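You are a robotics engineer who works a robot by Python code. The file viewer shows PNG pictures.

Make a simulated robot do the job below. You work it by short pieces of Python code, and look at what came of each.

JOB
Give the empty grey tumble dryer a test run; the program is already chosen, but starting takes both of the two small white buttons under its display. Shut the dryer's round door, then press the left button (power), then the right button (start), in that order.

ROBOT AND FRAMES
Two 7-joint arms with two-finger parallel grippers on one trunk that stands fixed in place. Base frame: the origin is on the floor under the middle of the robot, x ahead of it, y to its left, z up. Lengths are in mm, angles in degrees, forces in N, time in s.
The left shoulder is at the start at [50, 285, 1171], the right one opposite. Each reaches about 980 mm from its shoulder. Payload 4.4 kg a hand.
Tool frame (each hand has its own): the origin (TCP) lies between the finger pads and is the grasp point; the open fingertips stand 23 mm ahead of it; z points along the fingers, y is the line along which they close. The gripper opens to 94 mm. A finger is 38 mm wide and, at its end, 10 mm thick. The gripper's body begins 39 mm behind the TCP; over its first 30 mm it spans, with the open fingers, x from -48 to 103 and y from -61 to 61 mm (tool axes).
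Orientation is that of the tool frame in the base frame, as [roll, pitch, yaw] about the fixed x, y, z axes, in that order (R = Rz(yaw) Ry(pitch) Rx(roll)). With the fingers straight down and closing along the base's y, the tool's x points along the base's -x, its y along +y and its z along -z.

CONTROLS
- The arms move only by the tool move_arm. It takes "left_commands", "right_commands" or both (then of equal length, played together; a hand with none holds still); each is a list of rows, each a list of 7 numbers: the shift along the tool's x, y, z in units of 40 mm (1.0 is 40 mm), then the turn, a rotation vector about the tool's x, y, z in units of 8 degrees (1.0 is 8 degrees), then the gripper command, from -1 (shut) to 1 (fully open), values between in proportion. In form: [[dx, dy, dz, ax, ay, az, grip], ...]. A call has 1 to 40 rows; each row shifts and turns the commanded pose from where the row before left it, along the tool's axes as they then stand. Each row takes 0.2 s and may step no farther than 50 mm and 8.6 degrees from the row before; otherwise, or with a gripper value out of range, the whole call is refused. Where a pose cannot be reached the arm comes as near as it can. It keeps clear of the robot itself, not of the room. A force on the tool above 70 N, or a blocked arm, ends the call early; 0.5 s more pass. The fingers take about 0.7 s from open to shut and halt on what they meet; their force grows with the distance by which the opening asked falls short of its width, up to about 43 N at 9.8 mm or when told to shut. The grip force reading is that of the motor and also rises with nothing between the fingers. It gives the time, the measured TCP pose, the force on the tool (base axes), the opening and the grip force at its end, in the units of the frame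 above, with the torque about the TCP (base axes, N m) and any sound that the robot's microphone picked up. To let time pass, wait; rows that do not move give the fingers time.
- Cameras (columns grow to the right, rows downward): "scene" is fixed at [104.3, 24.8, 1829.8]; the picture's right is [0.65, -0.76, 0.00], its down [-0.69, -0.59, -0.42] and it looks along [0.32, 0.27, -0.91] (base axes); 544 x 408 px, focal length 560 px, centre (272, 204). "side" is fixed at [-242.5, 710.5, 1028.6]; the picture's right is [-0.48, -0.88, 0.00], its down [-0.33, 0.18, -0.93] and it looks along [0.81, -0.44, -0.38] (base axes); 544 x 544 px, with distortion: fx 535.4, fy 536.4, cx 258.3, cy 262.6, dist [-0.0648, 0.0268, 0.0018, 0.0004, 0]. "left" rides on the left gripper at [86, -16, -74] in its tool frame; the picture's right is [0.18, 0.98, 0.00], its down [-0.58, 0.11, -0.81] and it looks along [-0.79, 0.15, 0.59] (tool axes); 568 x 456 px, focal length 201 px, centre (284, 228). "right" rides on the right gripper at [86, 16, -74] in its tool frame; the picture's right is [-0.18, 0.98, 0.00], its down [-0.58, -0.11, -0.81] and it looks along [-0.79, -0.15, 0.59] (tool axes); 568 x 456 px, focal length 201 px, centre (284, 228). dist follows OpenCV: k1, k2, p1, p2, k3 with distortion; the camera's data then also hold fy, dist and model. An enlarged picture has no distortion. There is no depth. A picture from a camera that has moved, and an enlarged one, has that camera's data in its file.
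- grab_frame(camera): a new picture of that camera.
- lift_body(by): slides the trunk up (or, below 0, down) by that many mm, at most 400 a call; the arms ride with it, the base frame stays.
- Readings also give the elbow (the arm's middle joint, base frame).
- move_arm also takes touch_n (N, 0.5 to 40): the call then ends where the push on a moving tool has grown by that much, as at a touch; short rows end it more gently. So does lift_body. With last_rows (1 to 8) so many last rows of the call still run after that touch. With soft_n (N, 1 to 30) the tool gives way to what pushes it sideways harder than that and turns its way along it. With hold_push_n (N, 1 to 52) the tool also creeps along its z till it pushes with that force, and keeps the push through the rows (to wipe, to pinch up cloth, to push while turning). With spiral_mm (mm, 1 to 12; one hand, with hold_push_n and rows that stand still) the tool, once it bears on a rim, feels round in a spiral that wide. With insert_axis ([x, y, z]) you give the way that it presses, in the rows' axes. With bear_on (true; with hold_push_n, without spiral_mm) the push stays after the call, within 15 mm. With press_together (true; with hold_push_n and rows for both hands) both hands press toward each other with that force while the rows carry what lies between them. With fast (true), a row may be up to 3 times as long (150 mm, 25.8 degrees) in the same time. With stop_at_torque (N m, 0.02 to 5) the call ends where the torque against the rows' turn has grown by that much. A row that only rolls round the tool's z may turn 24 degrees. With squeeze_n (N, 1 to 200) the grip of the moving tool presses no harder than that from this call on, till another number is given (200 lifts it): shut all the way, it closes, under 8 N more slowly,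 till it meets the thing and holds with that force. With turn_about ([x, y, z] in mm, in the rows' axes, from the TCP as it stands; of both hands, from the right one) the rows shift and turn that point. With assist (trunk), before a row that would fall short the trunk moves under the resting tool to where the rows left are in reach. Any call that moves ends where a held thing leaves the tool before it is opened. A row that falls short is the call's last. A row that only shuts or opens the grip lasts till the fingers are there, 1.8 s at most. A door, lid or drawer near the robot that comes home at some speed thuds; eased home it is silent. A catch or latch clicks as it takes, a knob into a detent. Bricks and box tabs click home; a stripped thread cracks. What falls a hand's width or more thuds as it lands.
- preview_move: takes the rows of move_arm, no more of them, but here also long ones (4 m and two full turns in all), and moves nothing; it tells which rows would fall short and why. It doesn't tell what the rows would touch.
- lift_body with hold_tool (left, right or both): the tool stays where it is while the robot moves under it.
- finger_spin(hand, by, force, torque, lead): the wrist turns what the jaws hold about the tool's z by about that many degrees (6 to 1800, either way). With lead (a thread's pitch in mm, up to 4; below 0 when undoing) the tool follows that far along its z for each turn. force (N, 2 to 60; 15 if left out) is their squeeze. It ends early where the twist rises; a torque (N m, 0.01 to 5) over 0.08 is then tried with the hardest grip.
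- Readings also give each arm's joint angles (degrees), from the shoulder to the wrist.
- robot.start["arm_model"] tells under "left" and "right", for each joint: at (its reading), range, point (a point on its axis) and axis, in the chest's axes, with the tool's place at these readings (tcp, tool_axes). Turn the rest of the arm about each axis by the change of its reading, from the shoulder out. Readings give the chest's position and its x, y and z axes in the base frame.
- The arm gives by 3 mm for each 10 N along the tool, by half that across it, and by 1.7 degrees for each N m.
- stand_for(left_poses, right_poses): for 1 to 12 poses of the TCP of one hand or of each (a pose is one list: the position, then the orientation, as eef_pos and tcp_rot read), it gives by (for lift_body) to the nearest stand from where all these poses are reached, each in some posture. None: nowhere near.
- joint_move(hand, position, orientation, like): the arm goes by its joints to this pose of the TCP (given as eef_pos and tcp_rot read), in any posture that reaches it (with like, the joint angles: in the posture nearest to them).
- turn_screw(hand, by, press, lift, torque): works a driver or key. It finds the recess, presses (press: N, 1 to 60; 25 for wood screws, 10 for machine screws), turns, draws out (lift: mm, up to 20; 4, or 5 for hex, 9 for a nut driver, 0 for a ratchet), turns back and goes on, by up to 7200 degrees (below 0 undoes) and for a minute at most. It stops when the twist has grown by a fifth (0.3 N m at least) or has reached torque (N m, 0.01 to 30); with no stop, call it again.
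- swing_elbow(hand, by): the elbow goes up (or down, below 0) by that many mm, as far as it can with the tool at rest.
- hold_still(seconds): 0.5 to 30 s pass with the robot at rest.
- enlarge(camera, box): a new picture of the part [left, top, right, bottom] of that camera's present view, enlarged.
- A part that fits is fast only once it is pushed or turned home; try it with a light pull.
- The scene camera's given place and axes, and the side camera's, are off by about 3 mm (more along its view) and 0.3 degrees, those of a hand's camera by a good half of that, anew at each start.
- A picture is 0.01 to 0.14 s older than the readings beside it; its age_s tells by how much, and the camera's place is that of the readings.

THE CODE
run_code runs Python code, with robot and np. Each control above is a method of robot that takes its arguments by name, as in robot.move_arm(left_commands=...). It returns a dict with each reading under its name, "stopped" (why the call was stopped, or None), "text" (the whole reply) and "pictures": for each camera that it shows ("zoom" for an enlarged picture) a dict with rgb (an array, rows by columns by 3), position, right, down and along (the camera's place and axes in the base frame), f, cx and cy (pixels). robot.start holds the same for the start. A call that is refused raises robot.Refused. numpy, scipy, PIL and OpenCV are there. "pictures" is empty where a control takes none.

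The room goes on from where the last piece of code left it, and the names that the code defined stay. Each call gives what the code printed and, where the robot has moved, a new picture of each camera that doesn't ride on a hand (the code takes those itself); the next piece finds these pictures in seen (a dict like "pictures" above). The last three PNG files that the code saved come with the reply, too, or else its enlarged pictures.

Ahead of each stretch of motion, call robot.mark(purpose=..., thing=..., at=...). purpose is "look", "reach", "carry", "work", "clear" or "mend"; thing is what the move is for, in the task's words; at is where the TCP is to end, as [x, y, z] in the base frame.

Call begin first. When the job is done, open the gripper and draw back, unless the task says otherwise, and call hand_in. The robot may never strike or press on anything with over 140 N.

Request:
begin()

```text
The code runs in /workdir/runs/start0.
time_s: 0.0
left_eef_pos: [353.4, 474.8, 965.8]
left_tcp_rot: [180.0, 0.0, -180.0]
left_ft_force: [1.0, -0.1, -0.2]
left_ft_torque: [0.01, 0.01, 0.02]
left_opening: 94.3
left_grip_force: 0.0
left_joint angles: [-25.2, 74.5, 25.2, 133.7, 79.3, -99.1, 36.1]
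left_elbow: [22.3, 692.5, 1072.3]
right_eef_pos: [584.9, 79.2, 976.8]
right_tcp_rot: [-180.0, 0.0, -180.0]
right_ft_force: [0.3, -1.1, 0.6]
right_ft_torque: [0.01, 0.04, -0.01]
right_opening: 94.1
right_grip_force: 0.1
right_joint angles: [75.2, 3.7, -75.2, 81.2, -107.0, 100.9, -106.1]
right_elbow: [460.4, -293.2, 1065.5]
trunk travel left (down, up): [-250.0, 313.0]
chest position: [-0.9, -1.0, 1170.0]
chest axes: [[1.0, 0.0, 0.0], [0.0, 1.0, 0.0], [0.0, 0.0, 1.0]]
at 0 s; pictures: scene, side
```

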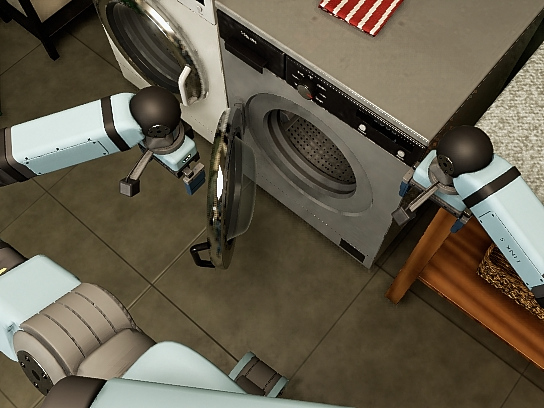

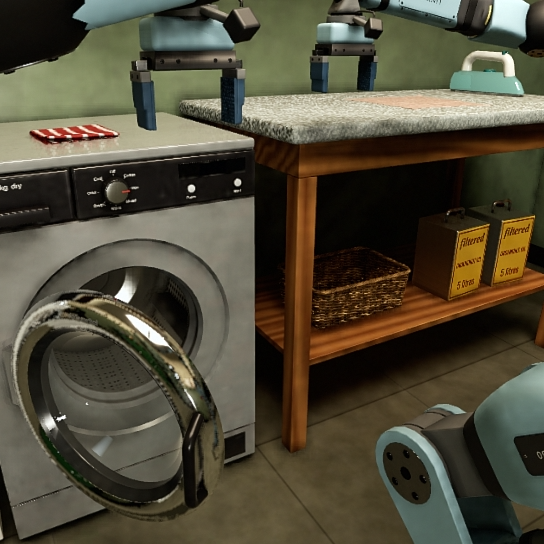

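```python
from PIL import Image
import json
print(robot.start.keys())
print(robot.start['arm_model'])
P={}
for c in ['scene','side','left','right']:
    r=robot.grab_frame(camera=c)
    p=r['pictures'][c]; P[c]=p
    print(c,{k:v for k,v in p.items() if k!='rgb'})
Image.fromarray(P['left']['rgb']).resize((1136,912),Image.LANCZOS).save('l.png')
Image.fromarray(P['right']['rgb']).resize((1136,912),Image.LANCZOS).save('r.png')
Image.fromarray(P['scene']['rgb']).resize((1088,816),Image.LANCZOS).save('s.png')
```

```text
dict_keys(['stopped', 'text', 'time_s', 'left_eef_pos', 'left_tcp_rot', 'left_ft_force', 'left_ft_torque', 'left_opening', 'left_grip_force', 'left_joint angles', 'left_elbow', 'right_eef_pos', 'right_tcp_rot', 'right_ft_force', 'right_ft_torque', 'right_opening', 'right_grip_force', 'right_joint angles', 'right_elbow', 'trunk travel left (down, up)', 'chest position', 'chest axes', 'pictures', 'arm_model'])
{'left': {'at': [-25.16, 74.45, 25.23, 133.69, 79.26, -99.1, 36.15], 'range': [[-66.0, 170.0], [-23.0, 147.0], [-147.0, 147.0], [2.0, 144.0], [-164.0, 164.0], [-115.0, 115.0], [-172.0, 172.0]], 'point': [[50.0, 209.4, 0.0], [50.0, 285.0, 0.0], [35.6, 406.4, -30.6], [22.0, 691.9, -102.1], [136.1, 632.8, -85.6], [352.9, 474.3, -42.5], [352.9, 474.3, -97.5]], 'axis': [[0.0, -1.0, 0.0], [0.9051, 0.0, -0.4251], [0.1139, -0.9634, 0.2426], [0.0154, -0.2424, -0.97], [-0.797, 0.5828, -0.1583], [-0.5903, -0.8072, 0.0003], [0.0, 0.0003, 1.0]], 'slides': [False, False, False, False, False, False, False], 'tcp': [352.9, 474.2, -204.5], 'tool_axes': [[-1.0, 0.0005, 0.0], [0.0005, 1.0, -0.0003], [0.0, -0.0003, -1.0]]}, 'right': {'at': [75.18, 3.72, -75.2, 81.2, -107.02, 100.91, -106.07], 'range': [[-66.0, 170.0], [-23.0, 147.0], [-147.0, 147.0], [2.0, 144.0], [-164.0,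 164.0], [-115.0, 115.0], [-172.0, 172.0]], 'point': [[50.0, -209.4, 0.0], [50.0, -285.0, 0.0], [171.6, -293.2, -32.2], [457.7, -292.9, -102.6], [511.2, -176.4, -84.1], [585.2, 80.3, -32.7], [585.2, 80.2, -87.7]], 'axis': [[0.0, -1.0, 0.0], [-0.2557, 0.0, -0.9667], [0.9647, -0.0648, -0.2552], [0.2313, -0.2549, 0.9389], [0.2721, 0.9435, 0.1891], [-0.9609, 0.277, 0.0001], [-0.0001, 0.0, -1.0]], 'slides': [False, False, False, False, False, False, False], 'tcp': [585.2, 80.2, -194.7], 'tool_axes': [[-1.0, 0.0002, 0.0001], [0.0002, 1.0, 0.0], [-0.0001, 0.0, -1.0]]}}
scene {'position': array([ 104.3,   24.8, 1829.8]), 'right': array([ 0.6482, -0.7614,  0.    ]), 'down': array([-0.6897, -0.5872, -0.4237]), 'along': array([ 0.3226,  0.2746, -0.9058]), 'f': 560.5, 'cx': 272.0, 'cy': 204.0, 'age_s': 0.031}
side {'position': array([-242.5,  710.5, 1028.6]), 'right': array([-0.4797, -0.8774,  0.    ]), 'down': array([-0.3311,  0.181 , -0.9261]), 'along': array([ 0.8126, -0.4442, -0.3773]), 'f': 535.4, 'cx': 258.3, 'cy': 262.6, 'fy': 536.4, 'dist': array([-0.0648,  0.0268,  0.0018,  0.0004,  0.    ]), 'model': 'radial', 'age_s': 0.047}
left {'position': array([ 266.8,  457.7, 1041.1]), 'right': array([-0.1849,  0.9828,  0.    ]), 'down': array([0.5818, 0.1094, 0.8059]), 'along': array([ 0.792,  0.149, -0.592]), 'f': 201.3, 'cx': 284.0, 'cy': 228.0, 'age_s': 0.029}
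right {'position': array([ 498.4,   96.6, 1051.2]), 'right': array([ 1.845e-01,  9.829e-01, -3.000e-04]), 'down': array([ 0.5816, -0.1089,  0.8061]), 'along': array([ 0.7923, -0.1489, -0.5917]), 'f': 201.3, 'cx': 284.0, 'cy': 228.0, 'age_s': 0.044}
at 0 s; pictures: l.png, r.png, s.png
```

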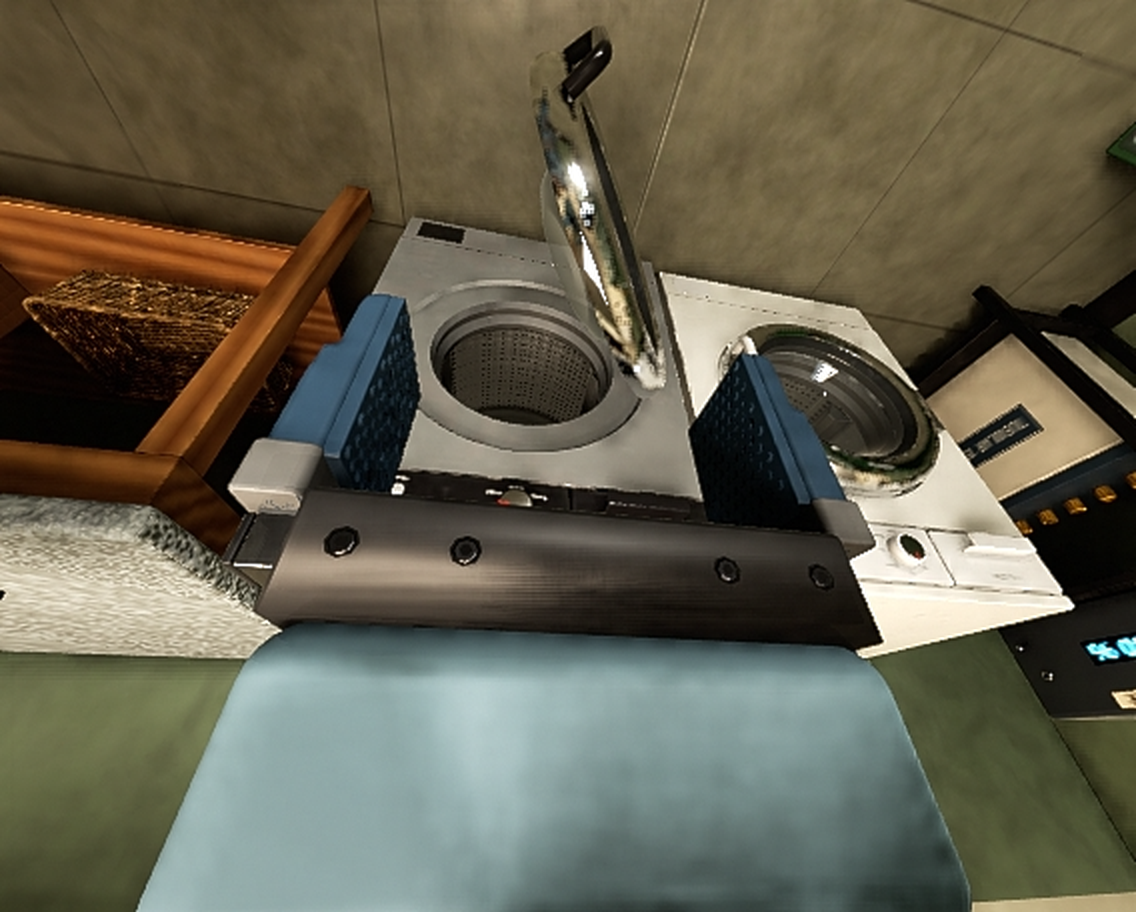

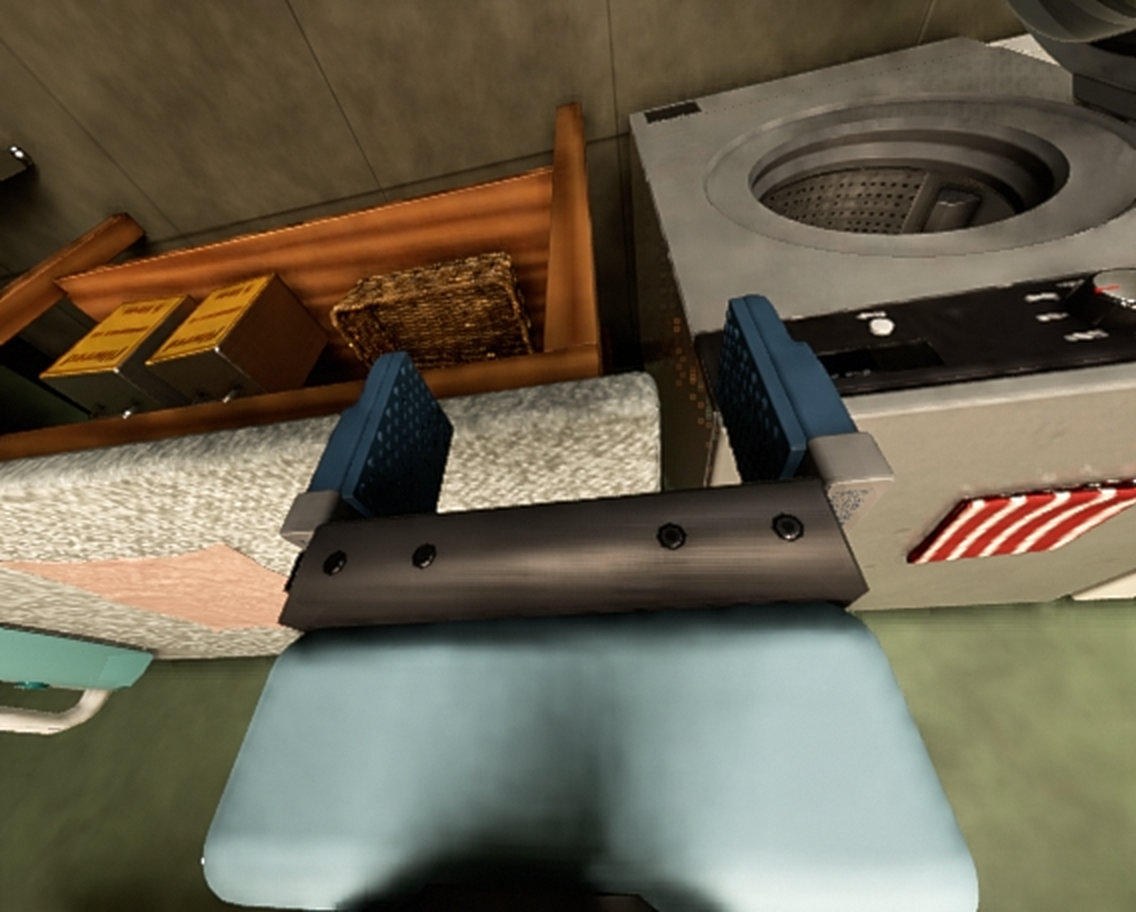

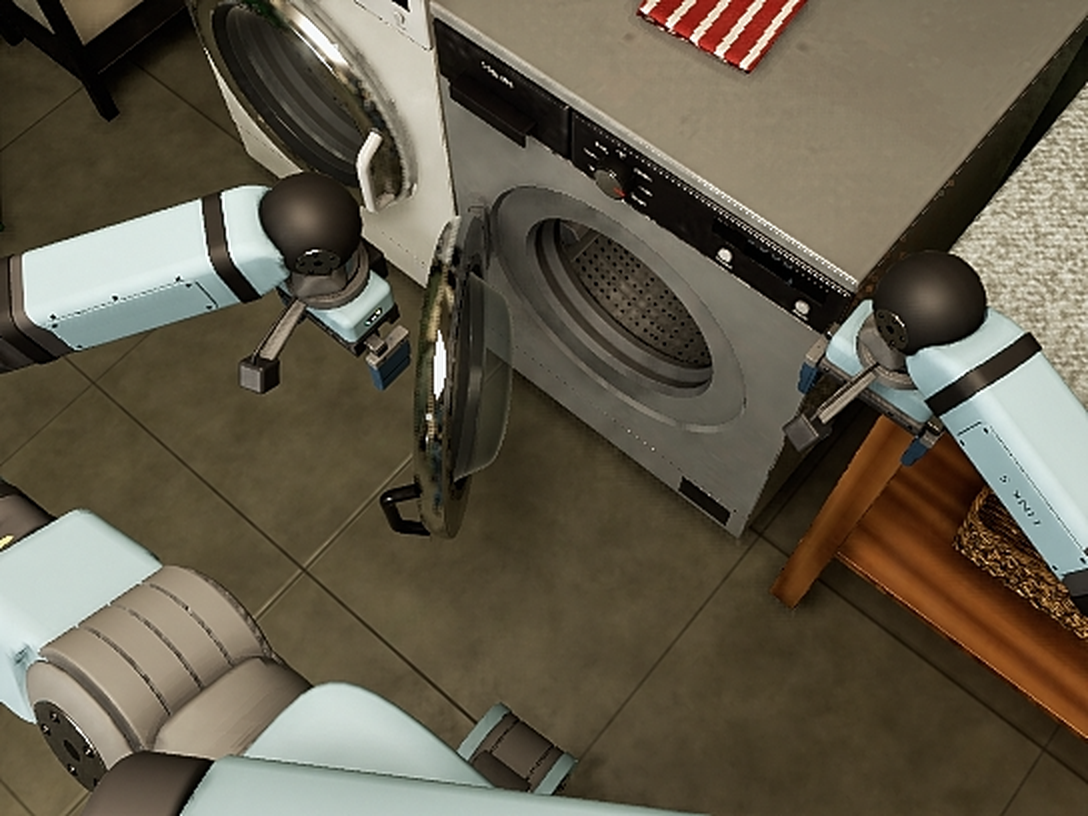

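```python
Z={}
def zoom(name,c,box,save=True):
    r=robot.enlarge(camera=c,box=box); p=r['pictures']['zoom']; Z[name]=p
    print(name,p['rgb'].shape,{k:v for k,v in p.items() if k!='rgb'})
    if save: Image.fromarray(p['rgb']).save(name+'.png')
    return p
zoom('a','scene',[330,95,430,185]);
zoom('b','side',[160,130,270,230]);
zoom('c','side',[0,260,260,544]);
```

```text
a (408, 544, 3) {'position': array([ 104.3,   24.8, 1829.8]), 'right': array([ 0.6482, -0.7614,  0.    ]), 'down': array([-0.6897, -0.5872, -0.4237]), 'along': array([ 0.3226,  0.2746, -0.9058]), 'f': 2540.9, 'cx': -217.6, 'cy': 494.1, 'age_s': 0.031}
b (544, 544, 3) {'position': array([-242.5,  710.5, 1028.6]), 'right': array([-0.4797, -0.8774,  0.    ]), 'down': array([-0.3311,  0.181 , -0.9261]), 'along': array([ 0.8126, -0.4442, -0.3773]), 'f': 2631.1, 'cx': 486.4, 'cy': 679.5, 'age_s': 0.047}
c (544, 544, 3) {'position': array([-242.5,  710.5, 1028.6]), 'right': array([-0.4797, -0.8774,  0.    ]), 'down': array([-0.3311,  0.181 , -0.9261]), 'along': array([ 0.8126, -0.4442, -0.3773]), 'f': 1002.5, 'cx': 518.5, 'cy': 5.3, 'age_s': 0.047}
at 0 s; pictures: a.png, b.png, c.png
```

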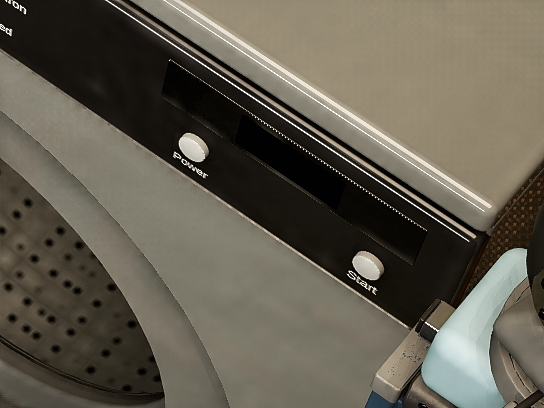

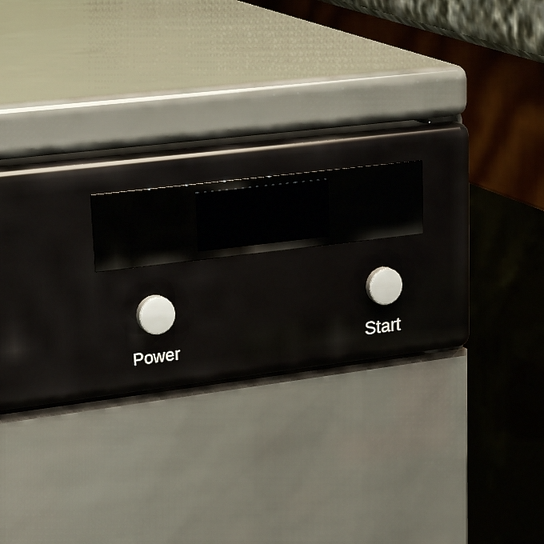

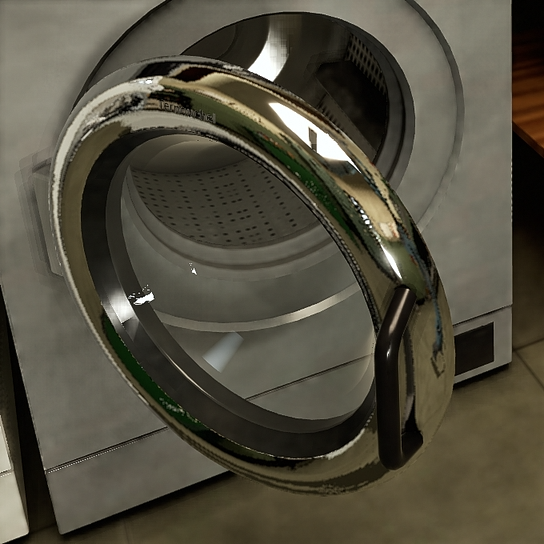

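```python
def ray(p,u,v):
    x=(u-p['cx'])/p['f']; y=(v-p['cy'])/p.get('fy',p['f'])
    if 'dist' in p:
        import cv2
        K=np.array([[p['f'],0,p['cx']],[0,p['fy'],p['cy']],[0,0,1]])
        x,y=cv2.undistortPoints(np.array([[[u,v]]],float),K,np.array(p['dist']))[0,0]
    d=np.array(p['along'])+x*np.array(p['right'])+y*np.array(p['down'])
    return np.array(p['position'],float),d/np.linalg.norm(d)
def tri(*obs):
    A=np.zeros((3,3));b=np.zeros(3);rs=[ray(*o) for o in obs]
    for o,d in rs:
        M=np.eye(3)-np.outer(d,d);A+=M;b+=M@o
    X=np.linalg.solve(A,b)
    return X.round(1),[round(float(np.linalg.norm(np.cross(X-o,d))),1) for o,d in rs]
def proj(p,X):
    d=np.array(X,float)-p['position'];x=d@p['right']/(d@p['along']);y=d@p['down']/(d@p['along'])
    if 'dist' in p:
        k1,k2,p1,p2,k3=p['dist'];r2=x*x+y*y;s=1+k1*r2+k2*r2*r2
        x,y=x*s+2*p1*x*y+p2*(r2+2*x*x),y*s+p1*(r2+2*y*y)+2*p2*x*y
    return np.array([p['cx']+p['f']*x,p['cy']+p.get('fy',p['f'])*y])
def onplane(p,u,v,n,d):
    o,r=ray(p,u,v);n=np.array(n,float);return (o+r*(d-o@n)/(r@n)).round(1)
print('power',tri((Z['a'],192.5,148.5),(Z['b'],157,314.5)))
print('start',tri((Z['a'],367,266.5),(Z['b'],385.5,286)))
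print('disp TL',tri((Z['a'],169,59),(Z['b'],90.5,194)))
print('disp TR',tri((Z['a'],427,231),(Z['b'],422,160.5)))
print('disp BR',tri((Z['a'],414,265),(Z['b'],423,233)))
print('floor corner',tri((P['scene'],369.5,269),(P['side'],255,455)))
zoom('d','scene',[170,90,290,280]);
zoom('e','scene',[175,220,255,280]);
zoom('f','side',[140,390,260,530]);
```

```text
power (array([763.3, 317.4, 756.5]), [0.5, 0.5])
start (array([763.2, 211.8, 756.5]), [1.2, 1.2])
disp TL (array([765.1, 342.5, 808.8]), [0.1, 0.1])
disp TR (array([765. , 192.4, 808.8]), [1.1, 1.1])
disp BR (array([765.9, 191.7, 777. ]), [1.0, 1.0])
floor corner (array([787.5, 164.1, -18.4]), [5.8, 5.8])
d (408, 544, 3) {'position': array([ 104.3,   24.8, 1829.8]), 'right': array([ 0.6482, -0.7614,  0.    ]), 'down': array([-0.6897, -0.5872, -0.4237]), 'along': array([ 0.3226,  0.2746, -0.9058]), 'f': 1203.6, 'cx': 362.2, 'cy': 244.8, 'age_s': 0.031}
e (408, 544, 3) {'position': array([ 104.3,   24.8, 1829.8]), 'right': array([ 0.6482, -0.7614,  0.    ]), 'down': array([-0.6897, -0.5872, -0.4237]), 'along': array([ 0.3226,  0.2746, -0.9058]), 'f': 3811.3, 'cx': 659.6, 'cy': -108.8, 'age_s': 0.031}
f (544, 544, 3) {'position': array([-242.5,  710.5, 1028.6]), 'right': array([-0.4797, -0.8774,  0.    ]), 'down': array([-0.3311,  0.181 , -0.9261]), 'along': array([ 0.8126, -0.4442, -0.3773]), 'f': 2031.0, 'cx': 496.7, 'cy': -483.5, 'age_s': 0.047}
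at 0 s; pictures: d.png, e.png, f.png
```

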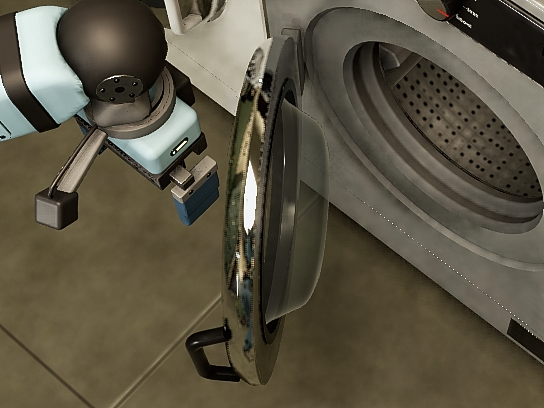

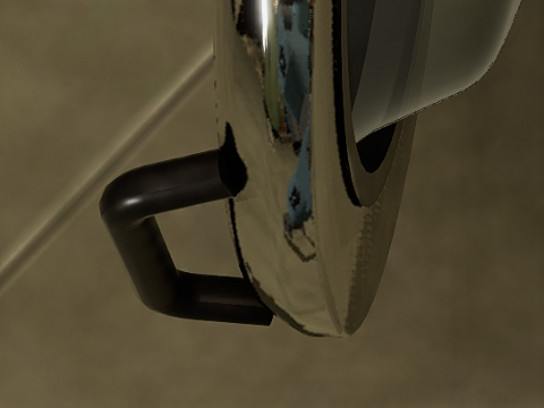

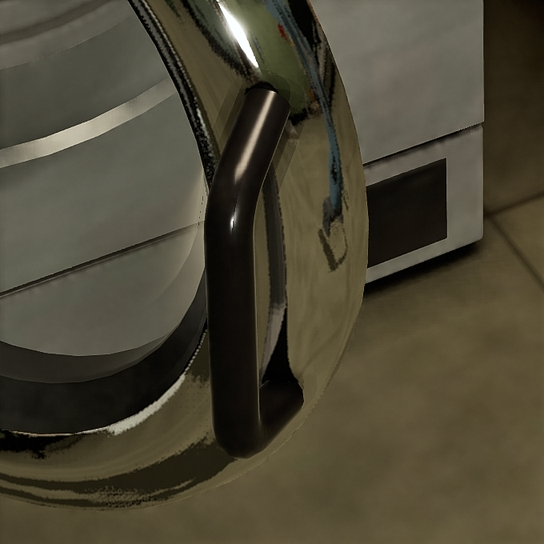

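```python
print('handle top base',tri((Z['e'],232,172),(Z['f'],268,103)))
print('handle top corner',tri((Z['e'],122,200),(Z['f'],230,222)))
print('handle low corner',tri((Z['e'],162,292),(Z['f'],238,435)))
print('handle low base',tri((Z['e'],268,302),(Z['f'],285,398)))
zoom('g','scene',[215,80,385,230],save=True);
zoom('h','side',[0,330,80,430]);
zoom('i','left',[250,0,350,210]);
```

```text
handle top base (array([385.5, 472.4, 504. ]), [0.7, 0.7])
handle top corner (array([354.7, 503.1, 481.3]), [1.6, 1.6])
handle low corner (array([357.8, 503.7, 369.6]), [1.1, 1.1])
handle low base (array([385.2, 473.2, 350.5]), [2.2, 2.2])
g (408, 544, 3) {'position': array([ 104.3,   24.8, 1829.8]), 'right': array([ 0.6482, -0.7614,  0.    ]), 'down': array([-0.6897, -0.5872, -0.4237]), 'along': array([ 0.3226,  0.2746, -0.9058]), 'f': 1524.5, 'cx': 195.8, 'cy': 337.3, 'age_s': 0.031}
h (544, 544, 3) {'position': array([-242.5,  710.5, 1028.6]), 'right': array([-0.4797, -0.8774,  0.    ]), 'down': array([-0.3311,  0.181 , -0.9261]), 'along': array([ 0.8126, -0.4442, -0.3773]), 'f': 2850.0, 'cx': 1450.4, 'cy': -360.3, 'age_s': 0.047}
i (456, 568, 3) {'position': array([ 266.8,  457.7, 1041.1]), 'right': array([-0.1849,  0.9828,  0.    ]), 'down': array([0.5818, 0.1094, 0.8059]), 'along': array([ 0.792,  0.149, -0.592]), 'f': 437.1, 'cx': 249.3, 'cy': 495.1, 'age_s': 0.029}
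at 0 s; pictures: g.png, h.png, i.png
```

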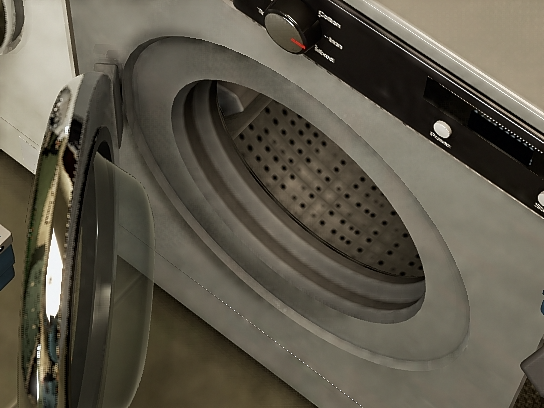

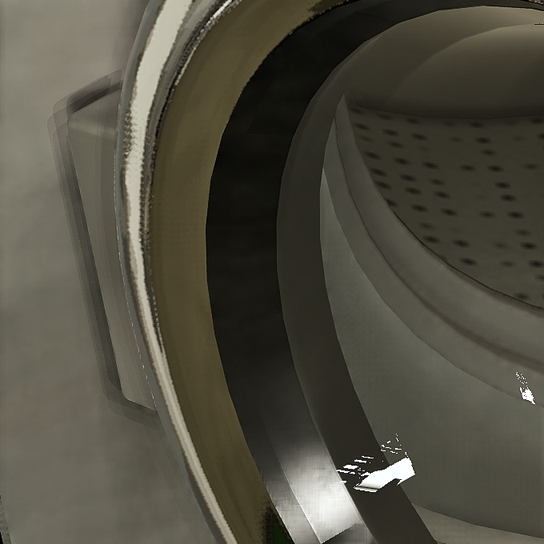

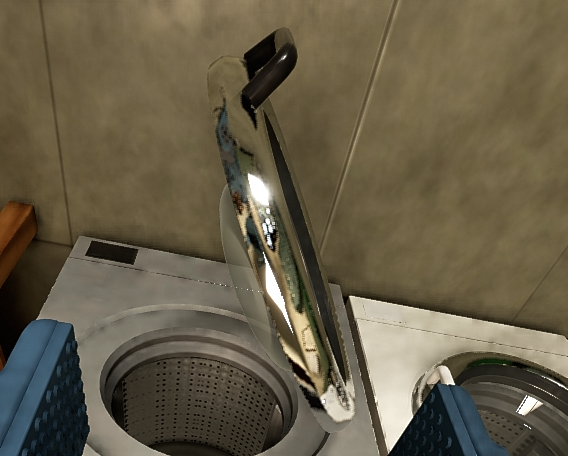

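```python
from scipy.optimize import least_squares
def circ(pts):
    pts=np.array(pts)
    f=lambda q:np.hypot(pts[:,1]-q[0],pts[:,2]-q[1])-q[2]
    s=least_squares(f,[465,430,200]);return s.x.round(1),s.fun.round(1)
for X in [760,765,770,775]:
    print(X,circ([onplane(Z['g'],u,v,[1,0,0],X) for u,v in [(122,85),(165,37),(300,88),(400,183),(469,320),(430,361),(330,341)]]),
      circ([onplane(Z['g'],u,v,[1,0,0],X) for u,v in [(172,120),(205,79),(300,115),(425,285),(390,323)]]))
    print('  side',circ([onplane(Z['c'],u,v,[1,0,0],X) for u,v in [(464,100),(422,15),(440,190),(128,10)]]),circ([onplane(Z['c'],u,v,[1,0,0],X) for u,v in [(300,12),(414,110),(385,45),(215,35)]]))
print('hinge block',[onplane(Z['h'],u,v,[1,0,0],768) for u,v in [(52,115),(108,400)]])
print([onplane(Z['g'],u,v,[1,0,0],768) for u,v in [(97,62),(118,65),(118,148)]])
print('edges',onplane(Z['b'],468,450,[1,0,0],768),onplane(Z['b'],466,70,[1,0,0],766), onplane(Z['c'],45,470,[1,0,0],768))
zoom('j','scene',[215,90,265,140]);
zoom('k','left',[300,160,350,210]);
zoom('l','right',[490,0,568,70]);
```

```text
760 (array([462.1, 464.3, 222.8]), array([ 1.3, -0.2, -0.7, -2.5,  6. , -3.5, -0.4])) (array([452.5, 483.3, 163.4]), array([-0.1,  0.6, -0.7,  0.6, -0.3]))
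  side (array([483. , 442.8, 237.5]), array([ 6.2, -3.9, -3. ,  0.7])) (array([467.7, 450.5, 161.5]), array([-0.1, -0.1,  0.1,  0.1]))
765 (array([465.5, 453.9, 224.5]), array([ 1.3, -0.2, -0.7, -2.5,  6. , -3.5, -0.4])) (array([455.7, 473. , 164.7]), array([-0.1,  0.6, -0.7,  0.6, -0.3]))
  side (array([481.8, 439.8, 238.7]), array([ 6.2, -3.9, -3. ,  0.7])) (array([466.5, 447.5, 162.3]), array([-0.1, -0.1,  0.1,  0.1]))
770 (array([468.8, 443.5, 226.2]), array([ 1.4, -0.3, -0.7, -2.5,  6. , -3.5, -0.4])) (array([459. , 462.8, 165.9]), array([-0.2,  0.6, -0.7,  0.5, -0.3]))
  side (array([480.7, 436.9, 239.9]), array([ 6.2, -3.9, -3. ,  0.7])) (array([465.2, 444.8, 163. ]), array([-0.1, -0.1,  0.1,  0.1]))
775 (array([472.1, 433.1, 227.9]), array([ 1.3, -0.2, -0.7, -2.6,  6.1, -3.6, -0.4])) (array([462.2, 452.5, 167.1]), array([-0.1,  0.6, -0.7,  0.5, -0.3]))
  side (array([479.6, 433.9, 241.1]), array([ 6.3, -3.9, -3. ,  0.7])) (array([464. , 441.9, 163.8]), array([-0.2, -0.1,  0.2,  0.1]))
hinge block [array([768. , 727.3, 487.3]), array([768. , 729. , 364.6])]
[array([768. , 729.2, 471.3]), array([768. , 697.6, 494.8]), array([768. , 708.3, 320.4])]
edges [768.  167.7 673.9] [766.  169.2 844.8] [768.  772.2 108.4]
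j (408, 544, 3) {'position': array([ 104.3,   24.8, 1829.8]), 'right': array([ 0.6482, -0.7614,  0.    ]), 'down': array([-0.6897, -0.5872, -0.4237]), 'along': array([ 0.3226,  0.2746, -0.9058]), 'f': 4573.6, 'cx': 533.1, 'cy': 930.2, 'age_s': 0.031}
k (456, 568, 3) {'position': array([ 266.8,  457.7, 1041.1]), 'right': array([-0.1849,  0.9828,  0.    ]), 'down': array([0.5818, 0.1094, 0.8059]), 'along': array([ 0.792,  0.149, -0.592]), 'f': 1835.8, 'cx': -89.9, 'cy': 620.2, 'age_s': 0.029}
l (456, 568, 3) {'position': array([ 498.4,   96.6, 1051.2]), 'right': array([ 1.845e-01,  9.829e-01, -3.000e-04]), 'down': array([ 0.5816, -0.1089,  0.8061]), 'along': array([ 0.7923, -0.1489, -0.5917]), 'f': 1311.3, 'cx': -1282.1, 'cy': 1485.3, 'age_s': 0.044}
at 0 s; pictures: j.png, k.png, l.png
```

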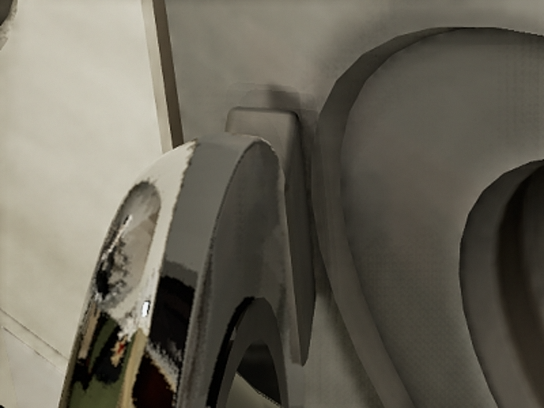

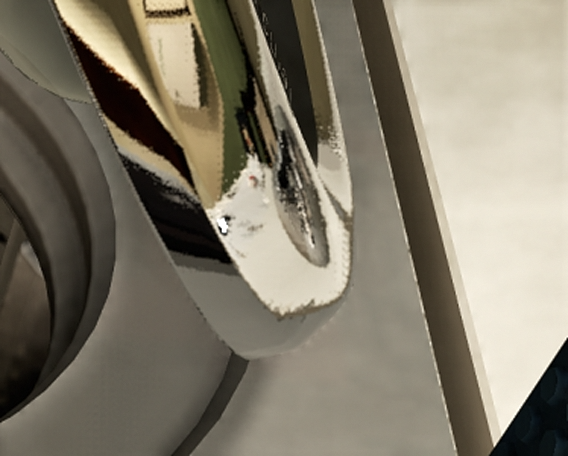

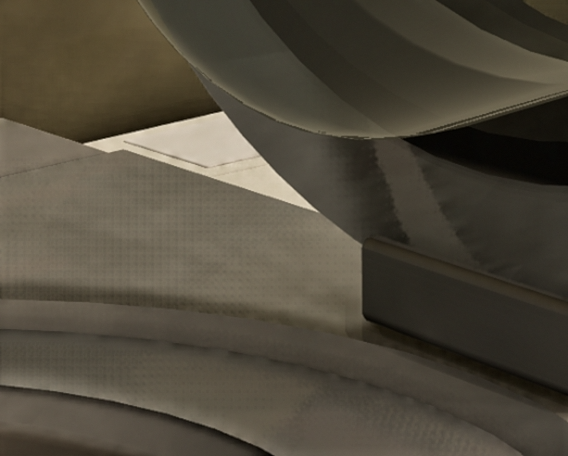

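```python
import cv2
print('hinge blk top R outer',tri((Z['j'],293,113),(Z['h'],100,100)) )
print('hinge blk lower', tri((Z['j'],304,364),(Z['l'],366,238)), tri((Z['j'],315,295),(Z['l'],364,320)))
print('hinge blk top L', tri((Z['j'],233,108),(Z['h'],53,115)))
sil={'c':[(52,190),(62,140),(100,85),(150,58),(200,57),(260,76),(330,125),(400,205),(440,285),(454,355),(445,420),(410,472),(340,496),(250,482),(170,425),(100,340),(62,255)],
'd':[(272,38),(252,55),(238,110),(228,180),(223,260),(226,340),(240,378),(260,386),(278,355),(294,50)],
'i':[(208,70),(225,55),(207,95),(218,170),(335,433),(352,420),(354,395),(330,260),(305,175),(280,110),(310,412)]}
def ringpts(q):
    cx,cy,cz,th,R,t1,r,t2=q; th=np.radians(th)
    d=np.array([-np.sin(th),-np.cos(th),0]);n=np.array([-np.cos(th),np.sin(th),0]);z=np.array([0,0,1.])
    a=np.linspace(0,2*np.pi,120,endpoint=False)
    prof=[(R,0)]+[(R-r+r*np.cos(s),t1+t2*np.sin(s)) for s in np.linspace(0,np.pi/2,6)]
    return np.concatenate([np.array([cx,cy,cz])+nn*n+RR*(np.outer(np.cos(a),d)+np.outer(np.sin(a),z)) for RR,nn in prof])
def projN(p,X):
    d=X-p['position'];w=d@p['along'];return np.c_[p['cx']+p['f']*(d@p['right'])/w,p['cy']+p['f']*(d@p['down'])/w]
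def res(q):
    X=ringpts(q);out=[]
    for k,pts in sil.items():
        h=cv2.convexHull(projN(Z[k],X).astype(np.float32))
        sc=np.linalg.norm(q[:3]-Z[k]['position'])/Z[k]['f']
        out+=[cv2.pointPolygonTest(h,(float(u),float(v)),True)*sc for u,v in pts]
    out+=[(q[6]-30)*.2,(q[5]-20)*.1,(q[7]-25)*.1]
    return np.array(out)
s=least_squares(res,[570,570,428,58,235,20,30,25],diff_step=1e-3,loss='soft_l1',f_scale=2)
print(s.x.round(1),s.fun.round(1));q=s.x
for k in sil:
    im=Z[k]['rgb'].copy();h=cv2.convexHull(projN(Z[k],ringpts(q)).astype(np.float32))
    cv2.polylines(im,[h.astype(np.int32)],True,(0,255,0),1);Image.fromarray(im).save('o'+k+'.png')
```

```text
hinge blk top R outer (array([774.1, 708.7, 483.3]), [3.3, 3.3])
hinge blk lower (array([728. , 668.1, 401.7]), [4.4, 4.4]) (array([753.9, 685.4, 401.4]), [3.5, 3.5])
hinge blk top L (array([759.2, 723.9, 489.3]), [3.8, 3.8])
[564.6 564.9 429.1  55.2 230.    6.4  64.7  38.1] [  0.3   1.7   1.7  -1.2  -1.7  -1.9   0.4   0.7   0.9   1.1   0.7  -2.8
  -0.3  -3.3   0.9   1.9   1.3   2.4  -1.6   4.9   6.7   8.    6.8   5.9
   2.4  -6.7   1.2   2.4  -7.9   0.5  -6.4  -1.6  -7.2  -4.3 -14.2 -15.4
 -13.1   0.2   6.9  -1.4   1.3]
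at 0 s; pictures: oc.png, od.png, oi.png
```

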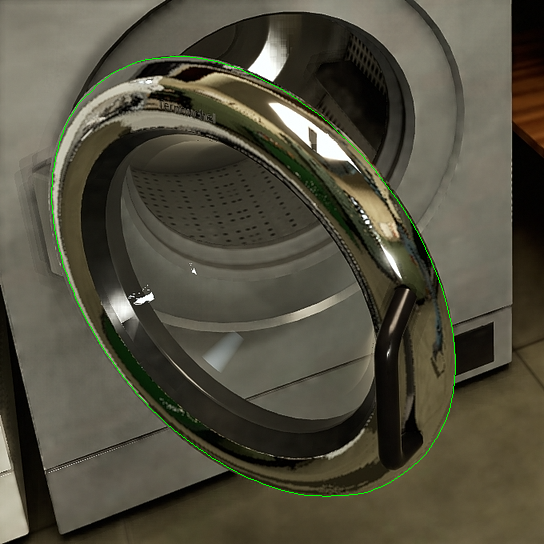

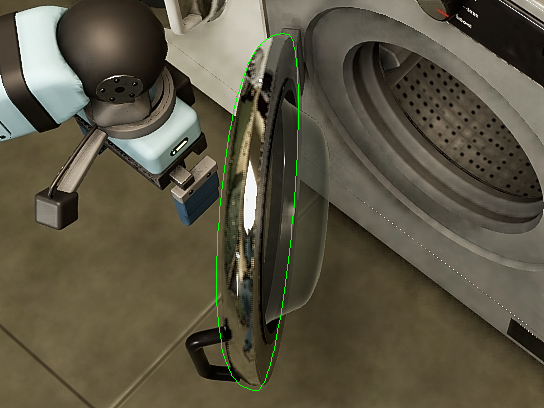

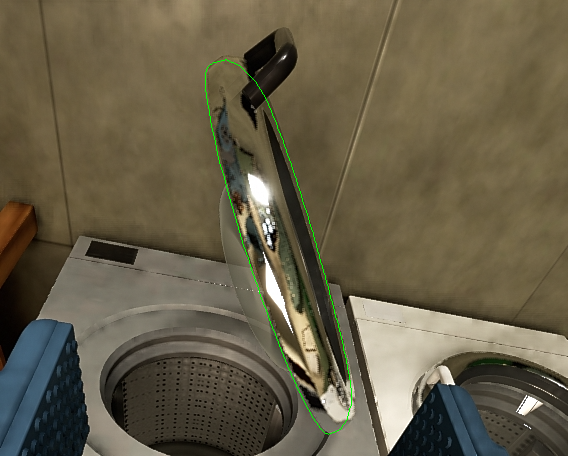

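```python
from scipy.spatial import ConvexHull
sil['d']=[(272,38),(252,55),(238,110),(228,180),(223,260),(226,340),(240,378),(260,386),(278,357),(283,335),(293,42)]
sil['i']=[(208,70),(225,55),(242,57),(207,95),(218,170),(335,433),(352,420),(354,395),(326,260),(302,180),(277,110),(310,412)]
def res(q):
    X=ringpts(q);out=[]
    for k,pts in sil.items():
        h=ConvexHull(projN(Z[k],X)).equations
        sc=np.linalg.norm(q[:3]-Z[k]['position'])/Z[k]['f']
        out+=list((np.array(pts)@h[:,:2].T+h[:,2]).max(1)*sc)
    out+=[(q[6]-30)*.1,(q[5]-20)*.1,(q[7]-25)*.1]
    return np.array(out)
s=least_squares(res,[570,570,428,58,235,20,30,25],loss='soft_l1',f_scale=2)
print(s.x.round(1),s.fun.round(1));q=s.x
for k in sil:
    im=Z[k]['rgb'].copy();h=cv2.convexHull(projN(Z[k],ringpts(q)).astype(np.float32))
    cv2.polylines(im,[h.astype(np.int32)],True,(0,255,0),1);Image.fromarray(im).save('o'+k+'.png')
```

```text
[563.6 562.7 430.7  55.6 227.8  18.4 130.2  36.7] [ -0.6  -2.2  -1.3   2.3   1.7   1.4  -1.   -1.1  -0.9  -0.8   0.3   1.8
  -2.6   2.1  -0.3  -0.7  -0.7  -1.8   1.2  -6.5 -10.  -11.8 -10.3  -9.8
  -1.7   7.3   7.3  -1.1  -1.7   2.3   5.3  -0.2   6.3   3.8   6.9   4.5
   1.8   1.3   3.7  -1.9  10.   -0.2   1.2]
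at 0 s; pictures: oc.png, od.png, oi.png
```

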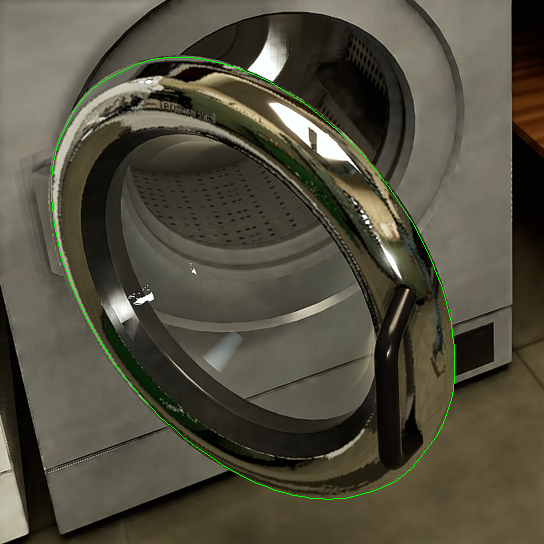

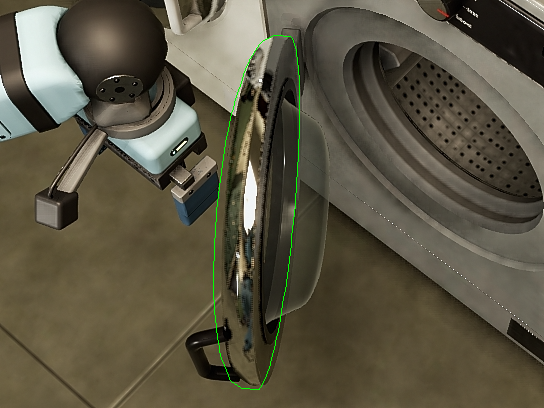

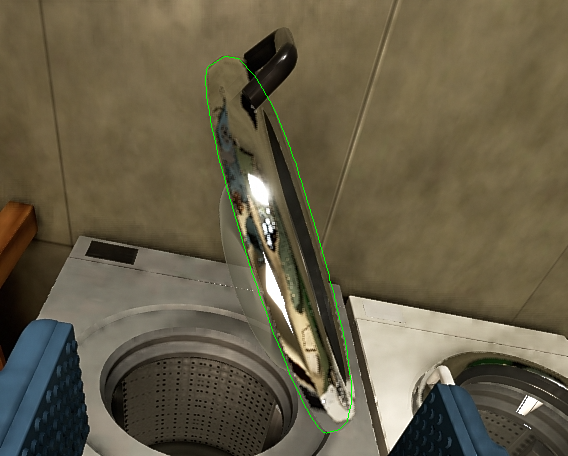

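```python
zoom('m','side',[120,50,260,140]);
zoom('n','right',[410,135,480,195]);
zoom('o','left',[175,220,235,268]);
```

```text
m (544, 544, 3) {'position': array([-242.5,  710.5, 1028.6]), 'right': array([-0.4797, -0.8774,  0.    ]), 'down': array([-0.3311,  0.181 , -0.9261]), 'along': array([ 0.8126, -0.4442, -0.3773]), 'f': 2048.4, 'cx': 537.3, 'cy': 919.7, 'age_s': 0.047}
n (456, 568, 3) {'position': array([ 498.4,   96.6, 1051.2]), 'right': array([ 1.845e-01,  9.829e-01, -3.000e-04]), 'down': array([ 0.5816, -0.1089,  0.8061]), 'along': array([ 0.7923, -0.1489, -0.5917]), 'f': 1529.8, 'cx': -939.6, 'cy': 706.8, 'age_s': 0.044}
o (456, 568, 3) {'position': array([ 266.8,  457.7, 1041.1]), 'right': array([-0.1849,  0.9828,  0.    ]), 'down': array([0.5818, 0.1094, 0.8059]), 'along': array([ 0.792,  0.149, -0.592]), 'f': 1905.5, 'cx': 1031.9, 'cy': 76.5, 'age_s': 0.029}
at 0 s; pictures: m.png, n.png, o.png
```

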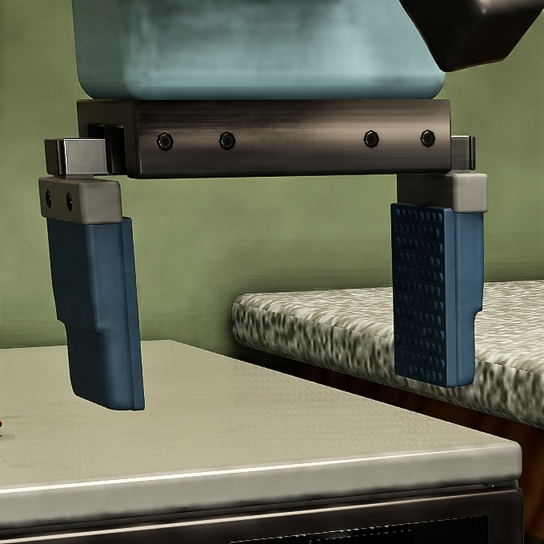

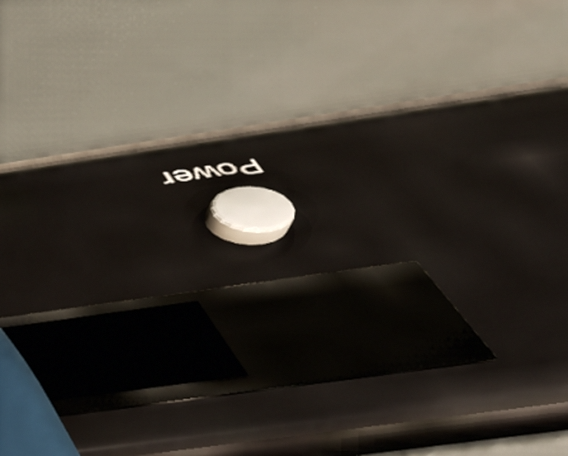

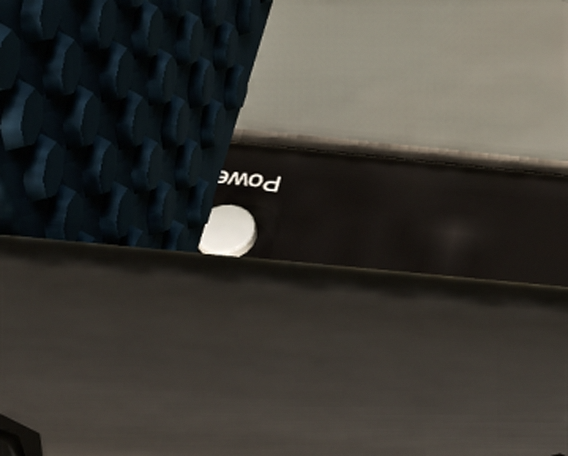

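```python
zoom('p','scene',[330,228,390,273]);
zoom('q','left',[195,95,255,143]);
zoom('r','right',[305,35,365,83]);
```

```text
p (408, 544, 3) {'position': array([ 104.3,   24.8, 1829.8]), 'right': array([ 0.6482, -0.7614,  0.    ]), 'down': array([-0.6897, -0.5872, -0.4237]), 'along': array([ 0.3226,  0.2746, -0.9058]), 'f': 5081.7, 'cx': -525.9, 'cy': -217.6, 'age_s': 0.031}
q (456, 568, 3) {'position': array([ 266.8,  457.7, 1041.1]), 'right': array([-0.1849,  0.9828,  0.    ]), 'down': array([0.5818, 0.1094, 0.8059]), 'along': array([ 0.792,  0.149, -0.592]), 'f': 1905.5, 'cx': 842.5, 'cy': 1259.9, 'age_s': 0.029}
r (456, 568, 3) {'position': array([ 498.4,   96.6, 1051.2]), 'right': array([ 1.845e-01,  9.829e-01, -3.000e-04]), 'down': array([ 0.5816, -0.1089,  0.8061]), 'along': array([ 0.7923, -0.1489, -0.5917]), 'f': 1905.5, 'cx': -198.8, 'cy': 1827.9, 'age_s': 0.044}
at 0 s; pictures: p.png, q.png, r.png
```

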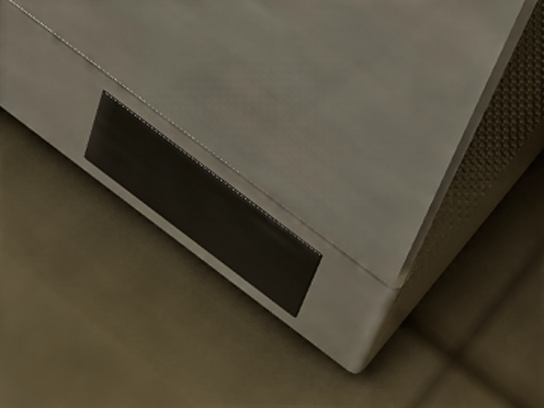

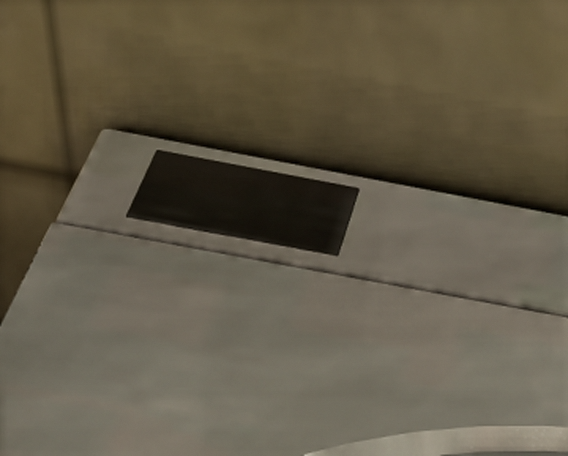

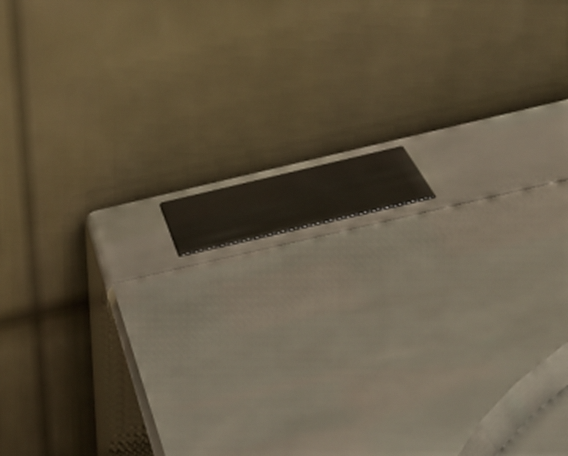

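```python
from scipy.spatial.transform import Rotation as Rot
camof=dict(a='scene',d='scene',e='scene',g='scene',j='scene',p='scene',b='side',c='side',f='side',h='side',m='side',i='left',k='left',o='left',q='left',l='right',n='right',r='right')
obs={'power':[('a',192.5,148.5),('b',157,314.5),('n',252.5,209.5),('o',225,231)],
'start':[('a',367,266.5),('b',385.5,286)],
'dTL':[('a',169,59),('b',90.5,194),('n',496,359)],
'dTR':[('a',427,231),('b',422,160.5)],
'dBL':[('b',95,271),('n',417,261)],
'fTR':[('p',322,255),('q',126,216),('r',180,256),('f',446,158)],
'fBR':[('p',297,317),('q',157,150),('r',161,203),('f',447,238)],
'fTL':[('p',104,91),('q',338,255),('r',436,198)],
'fBL':[('p',84,156),('q',359,188),('r',403,146)],
'hTb':[('e',232,172),('f',268,103),('i',250,102)],
'hTc':[('e',122,200),('f',230,222),('i',288,56)]}
cams=['scene','side','left','right'];names=list(obs)
def corr(p,c):
    R=Rot.from_rotvec(np.radians(c[3:])).as_matrix();o=dict(p)
    o['position']=p['position']+c[:3]
    for k in ['right','down','along']:o[k]=R@p[k]
    return o
def rba(x):
    C=dict(zip(cams,x[:24].reshape(4,6)));X=x[24:].reshape(-1,3);out=[]
    for nm,Xi in zip(names,X):
        for k,u,v in obs[nm]:
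            out+=list((proj(corr(Z[k],C[camof[k]]),Xi)-[u,v])/(4 if nm[0]=='h' else 1.2))
    for c in cams:
        s=1 if c in('scene','side') else .55
        out+=list(C[c][:3]/(2.5*s))+list(C[c][3:]/(.22*s))
    return np.array(out)
x0=np.r_[np.zeros(24),np.concatenate([tri(*[(Z[k],u,v) for k,u,v in obs[n]])[0] for n in names])]
s=least_squares(rba,x0);C=dict(zip(cams,s.x[:24].reshape(4,6)));PT=dict(zip(names,s.x[24:].reshape(-1,3)))
print(s.fun.round(1));print({k:v.round(2) for k,v in C.items()});print({k:v.round(1) for k,v in PT.items()})
Z0=dict(Z)
for k in camof: Z[k]=corr(Z0[k],C[camof[k]])
PC={c:corr(P[c],C[c]) for c in cams}
s=least_squares(res,[570,570,428,58,235,20,30,25],loss='soft_l1',f_scale=2)
print(s.x.round(1),s.fun.round(1));q=s.x
for X in [765,770,775,780]:
    print(X,circ([onplane(Z['g'],u,v,[1,0,0],X) for u,v in [(172,120),(205,79),(300,115),(425,285),(390,323)]])[0],circ([onplane(Z['c'],u,v,[1,0,0],X) for u,v in [(300,12),(414,110),(385,45),(215,35)]])[0])
print('hinge',tri((Z['j'],293,113),(Z['h'],100,100)),tri((Z['j'],233,108),(Z['h'],53,115)))
print('leg foot',tri((PC['scene'],396,303),(PC['side'],292,452),(PC['left'],184,95),(PC['right'],290,52)))
print('table corner top',tri((PC['side'],295,128),(PC['left'],75,255),(PC['right'],326,190)))
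```

```text
[-0.2 -0.4  0.1 -0.2  0.   0.2 -0.1 -0.5  0.1  0.3 -0.3 -0.1  0.4 -0.8
  0.5  0.4  0.2 -0.1  0.1  0.3 -0.2 -0.1  0.   0.1  0.   0.   0.4  0.1
  0.2  0.4  0.  -0.5 -0.1  0.1 -0.7  0.2 -0.1  0.1 -0.3  0.5 -0.  -0.1
  0.  -0.6  0.1 -0.1 -0.5 -0.4  0.1  0.6 -0.1 -0.   0.6  0.3 -0.2 -0.2
  0.   0.1 -0.6 -0.  -0.2  0.6 -0.3 -0.2 -0.2  0.6 -0.2  0.1  1.1  1.
  1.9 -0.3  0.4 -0.3 -0.   0.3 -0.5 -0.2  0.2 -0.5 -1.3  0.1 -0.4 -0.1
 -0.4  0.6  0.7 -0.1 -0.2  0.4]
{'scene': array([-0.4 ,  0.14,  2.63,  0.23,  0.42, -0.07]), 'side': array([ 1.06, -0.7 , -0.07,  0.07, -0.11, -0.04]), 'left': array([ 0.33, -0.68, -1.77,  0.02, -0.04, -0.01]), 'right': array([-0.53,  0.85,  0.99, -0.01, -0.02,  0.05])}
{'power': array([752.8, 320.3, 760.8]), 'start': array([753. , 215.4, 760.2]), 'dTL': array([755.7, 344.8, 812.2]), 'dTR': array([755.3, 195.8, 811.8]), 'dBL': array([755.7, 345. , 781. ]), 'fTR': array([763.5, 201.3,  96.2]), 'fBR': array([763.7, 201.2,  26.9]), 'fTL': array([764.1, 300.4,  94.7]), 'fBL': array([763.4, 300.4,  27.3]), 'hTb': array([375. , 475.8, 514.4]), 'hTc': array([343.7, 506.1, 493. ])}
[559.3 562.7 437.2  55.5 226.   14.7  61.   32.5] [-0.  -1.8 -0.7  1.9  1.1  0.4 -2.2 -2.5 -2.3 -1.9 -0.1  2.7 -1.4  2.2
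 -0.9 -1.4 -1.3 -1.4  4.3 -1.1 -2.9 -3.8 -2.4 -0.8 -0.4  0.1 -0.1 -7.1
 -1.   1.1  2.1  2.   8.9  2.5  3.3  0.1  4.1  3.4  1.5  0.7  3.1 -0.5
  0.8]
765 [466.6 453.5 167.5] [466.2 450.1 162. ]
770 [469.9 443.1 168.8] [464.8 447.5 162.7]
775 [473.3 432.6 170. ] [463.6 444.6 163.5]
780 [476.6 422.2 171.3] [462.5 441.7 164.3]
hinge (array([759.7, 708. , 494.1]), [3.1, 3.1]) (array([745. , 723. , 500.1]), [3.5, 3.5])
leg foot (array([742.6,  60.7, -25. ]), [24.7, 7.6, 6.6, 17.0])
table corner top (array([680.4, 120.9, 863.9]), [12.1, 12.7, 3.9])
at 0 s; pictures: none, as the robot has not moved
```

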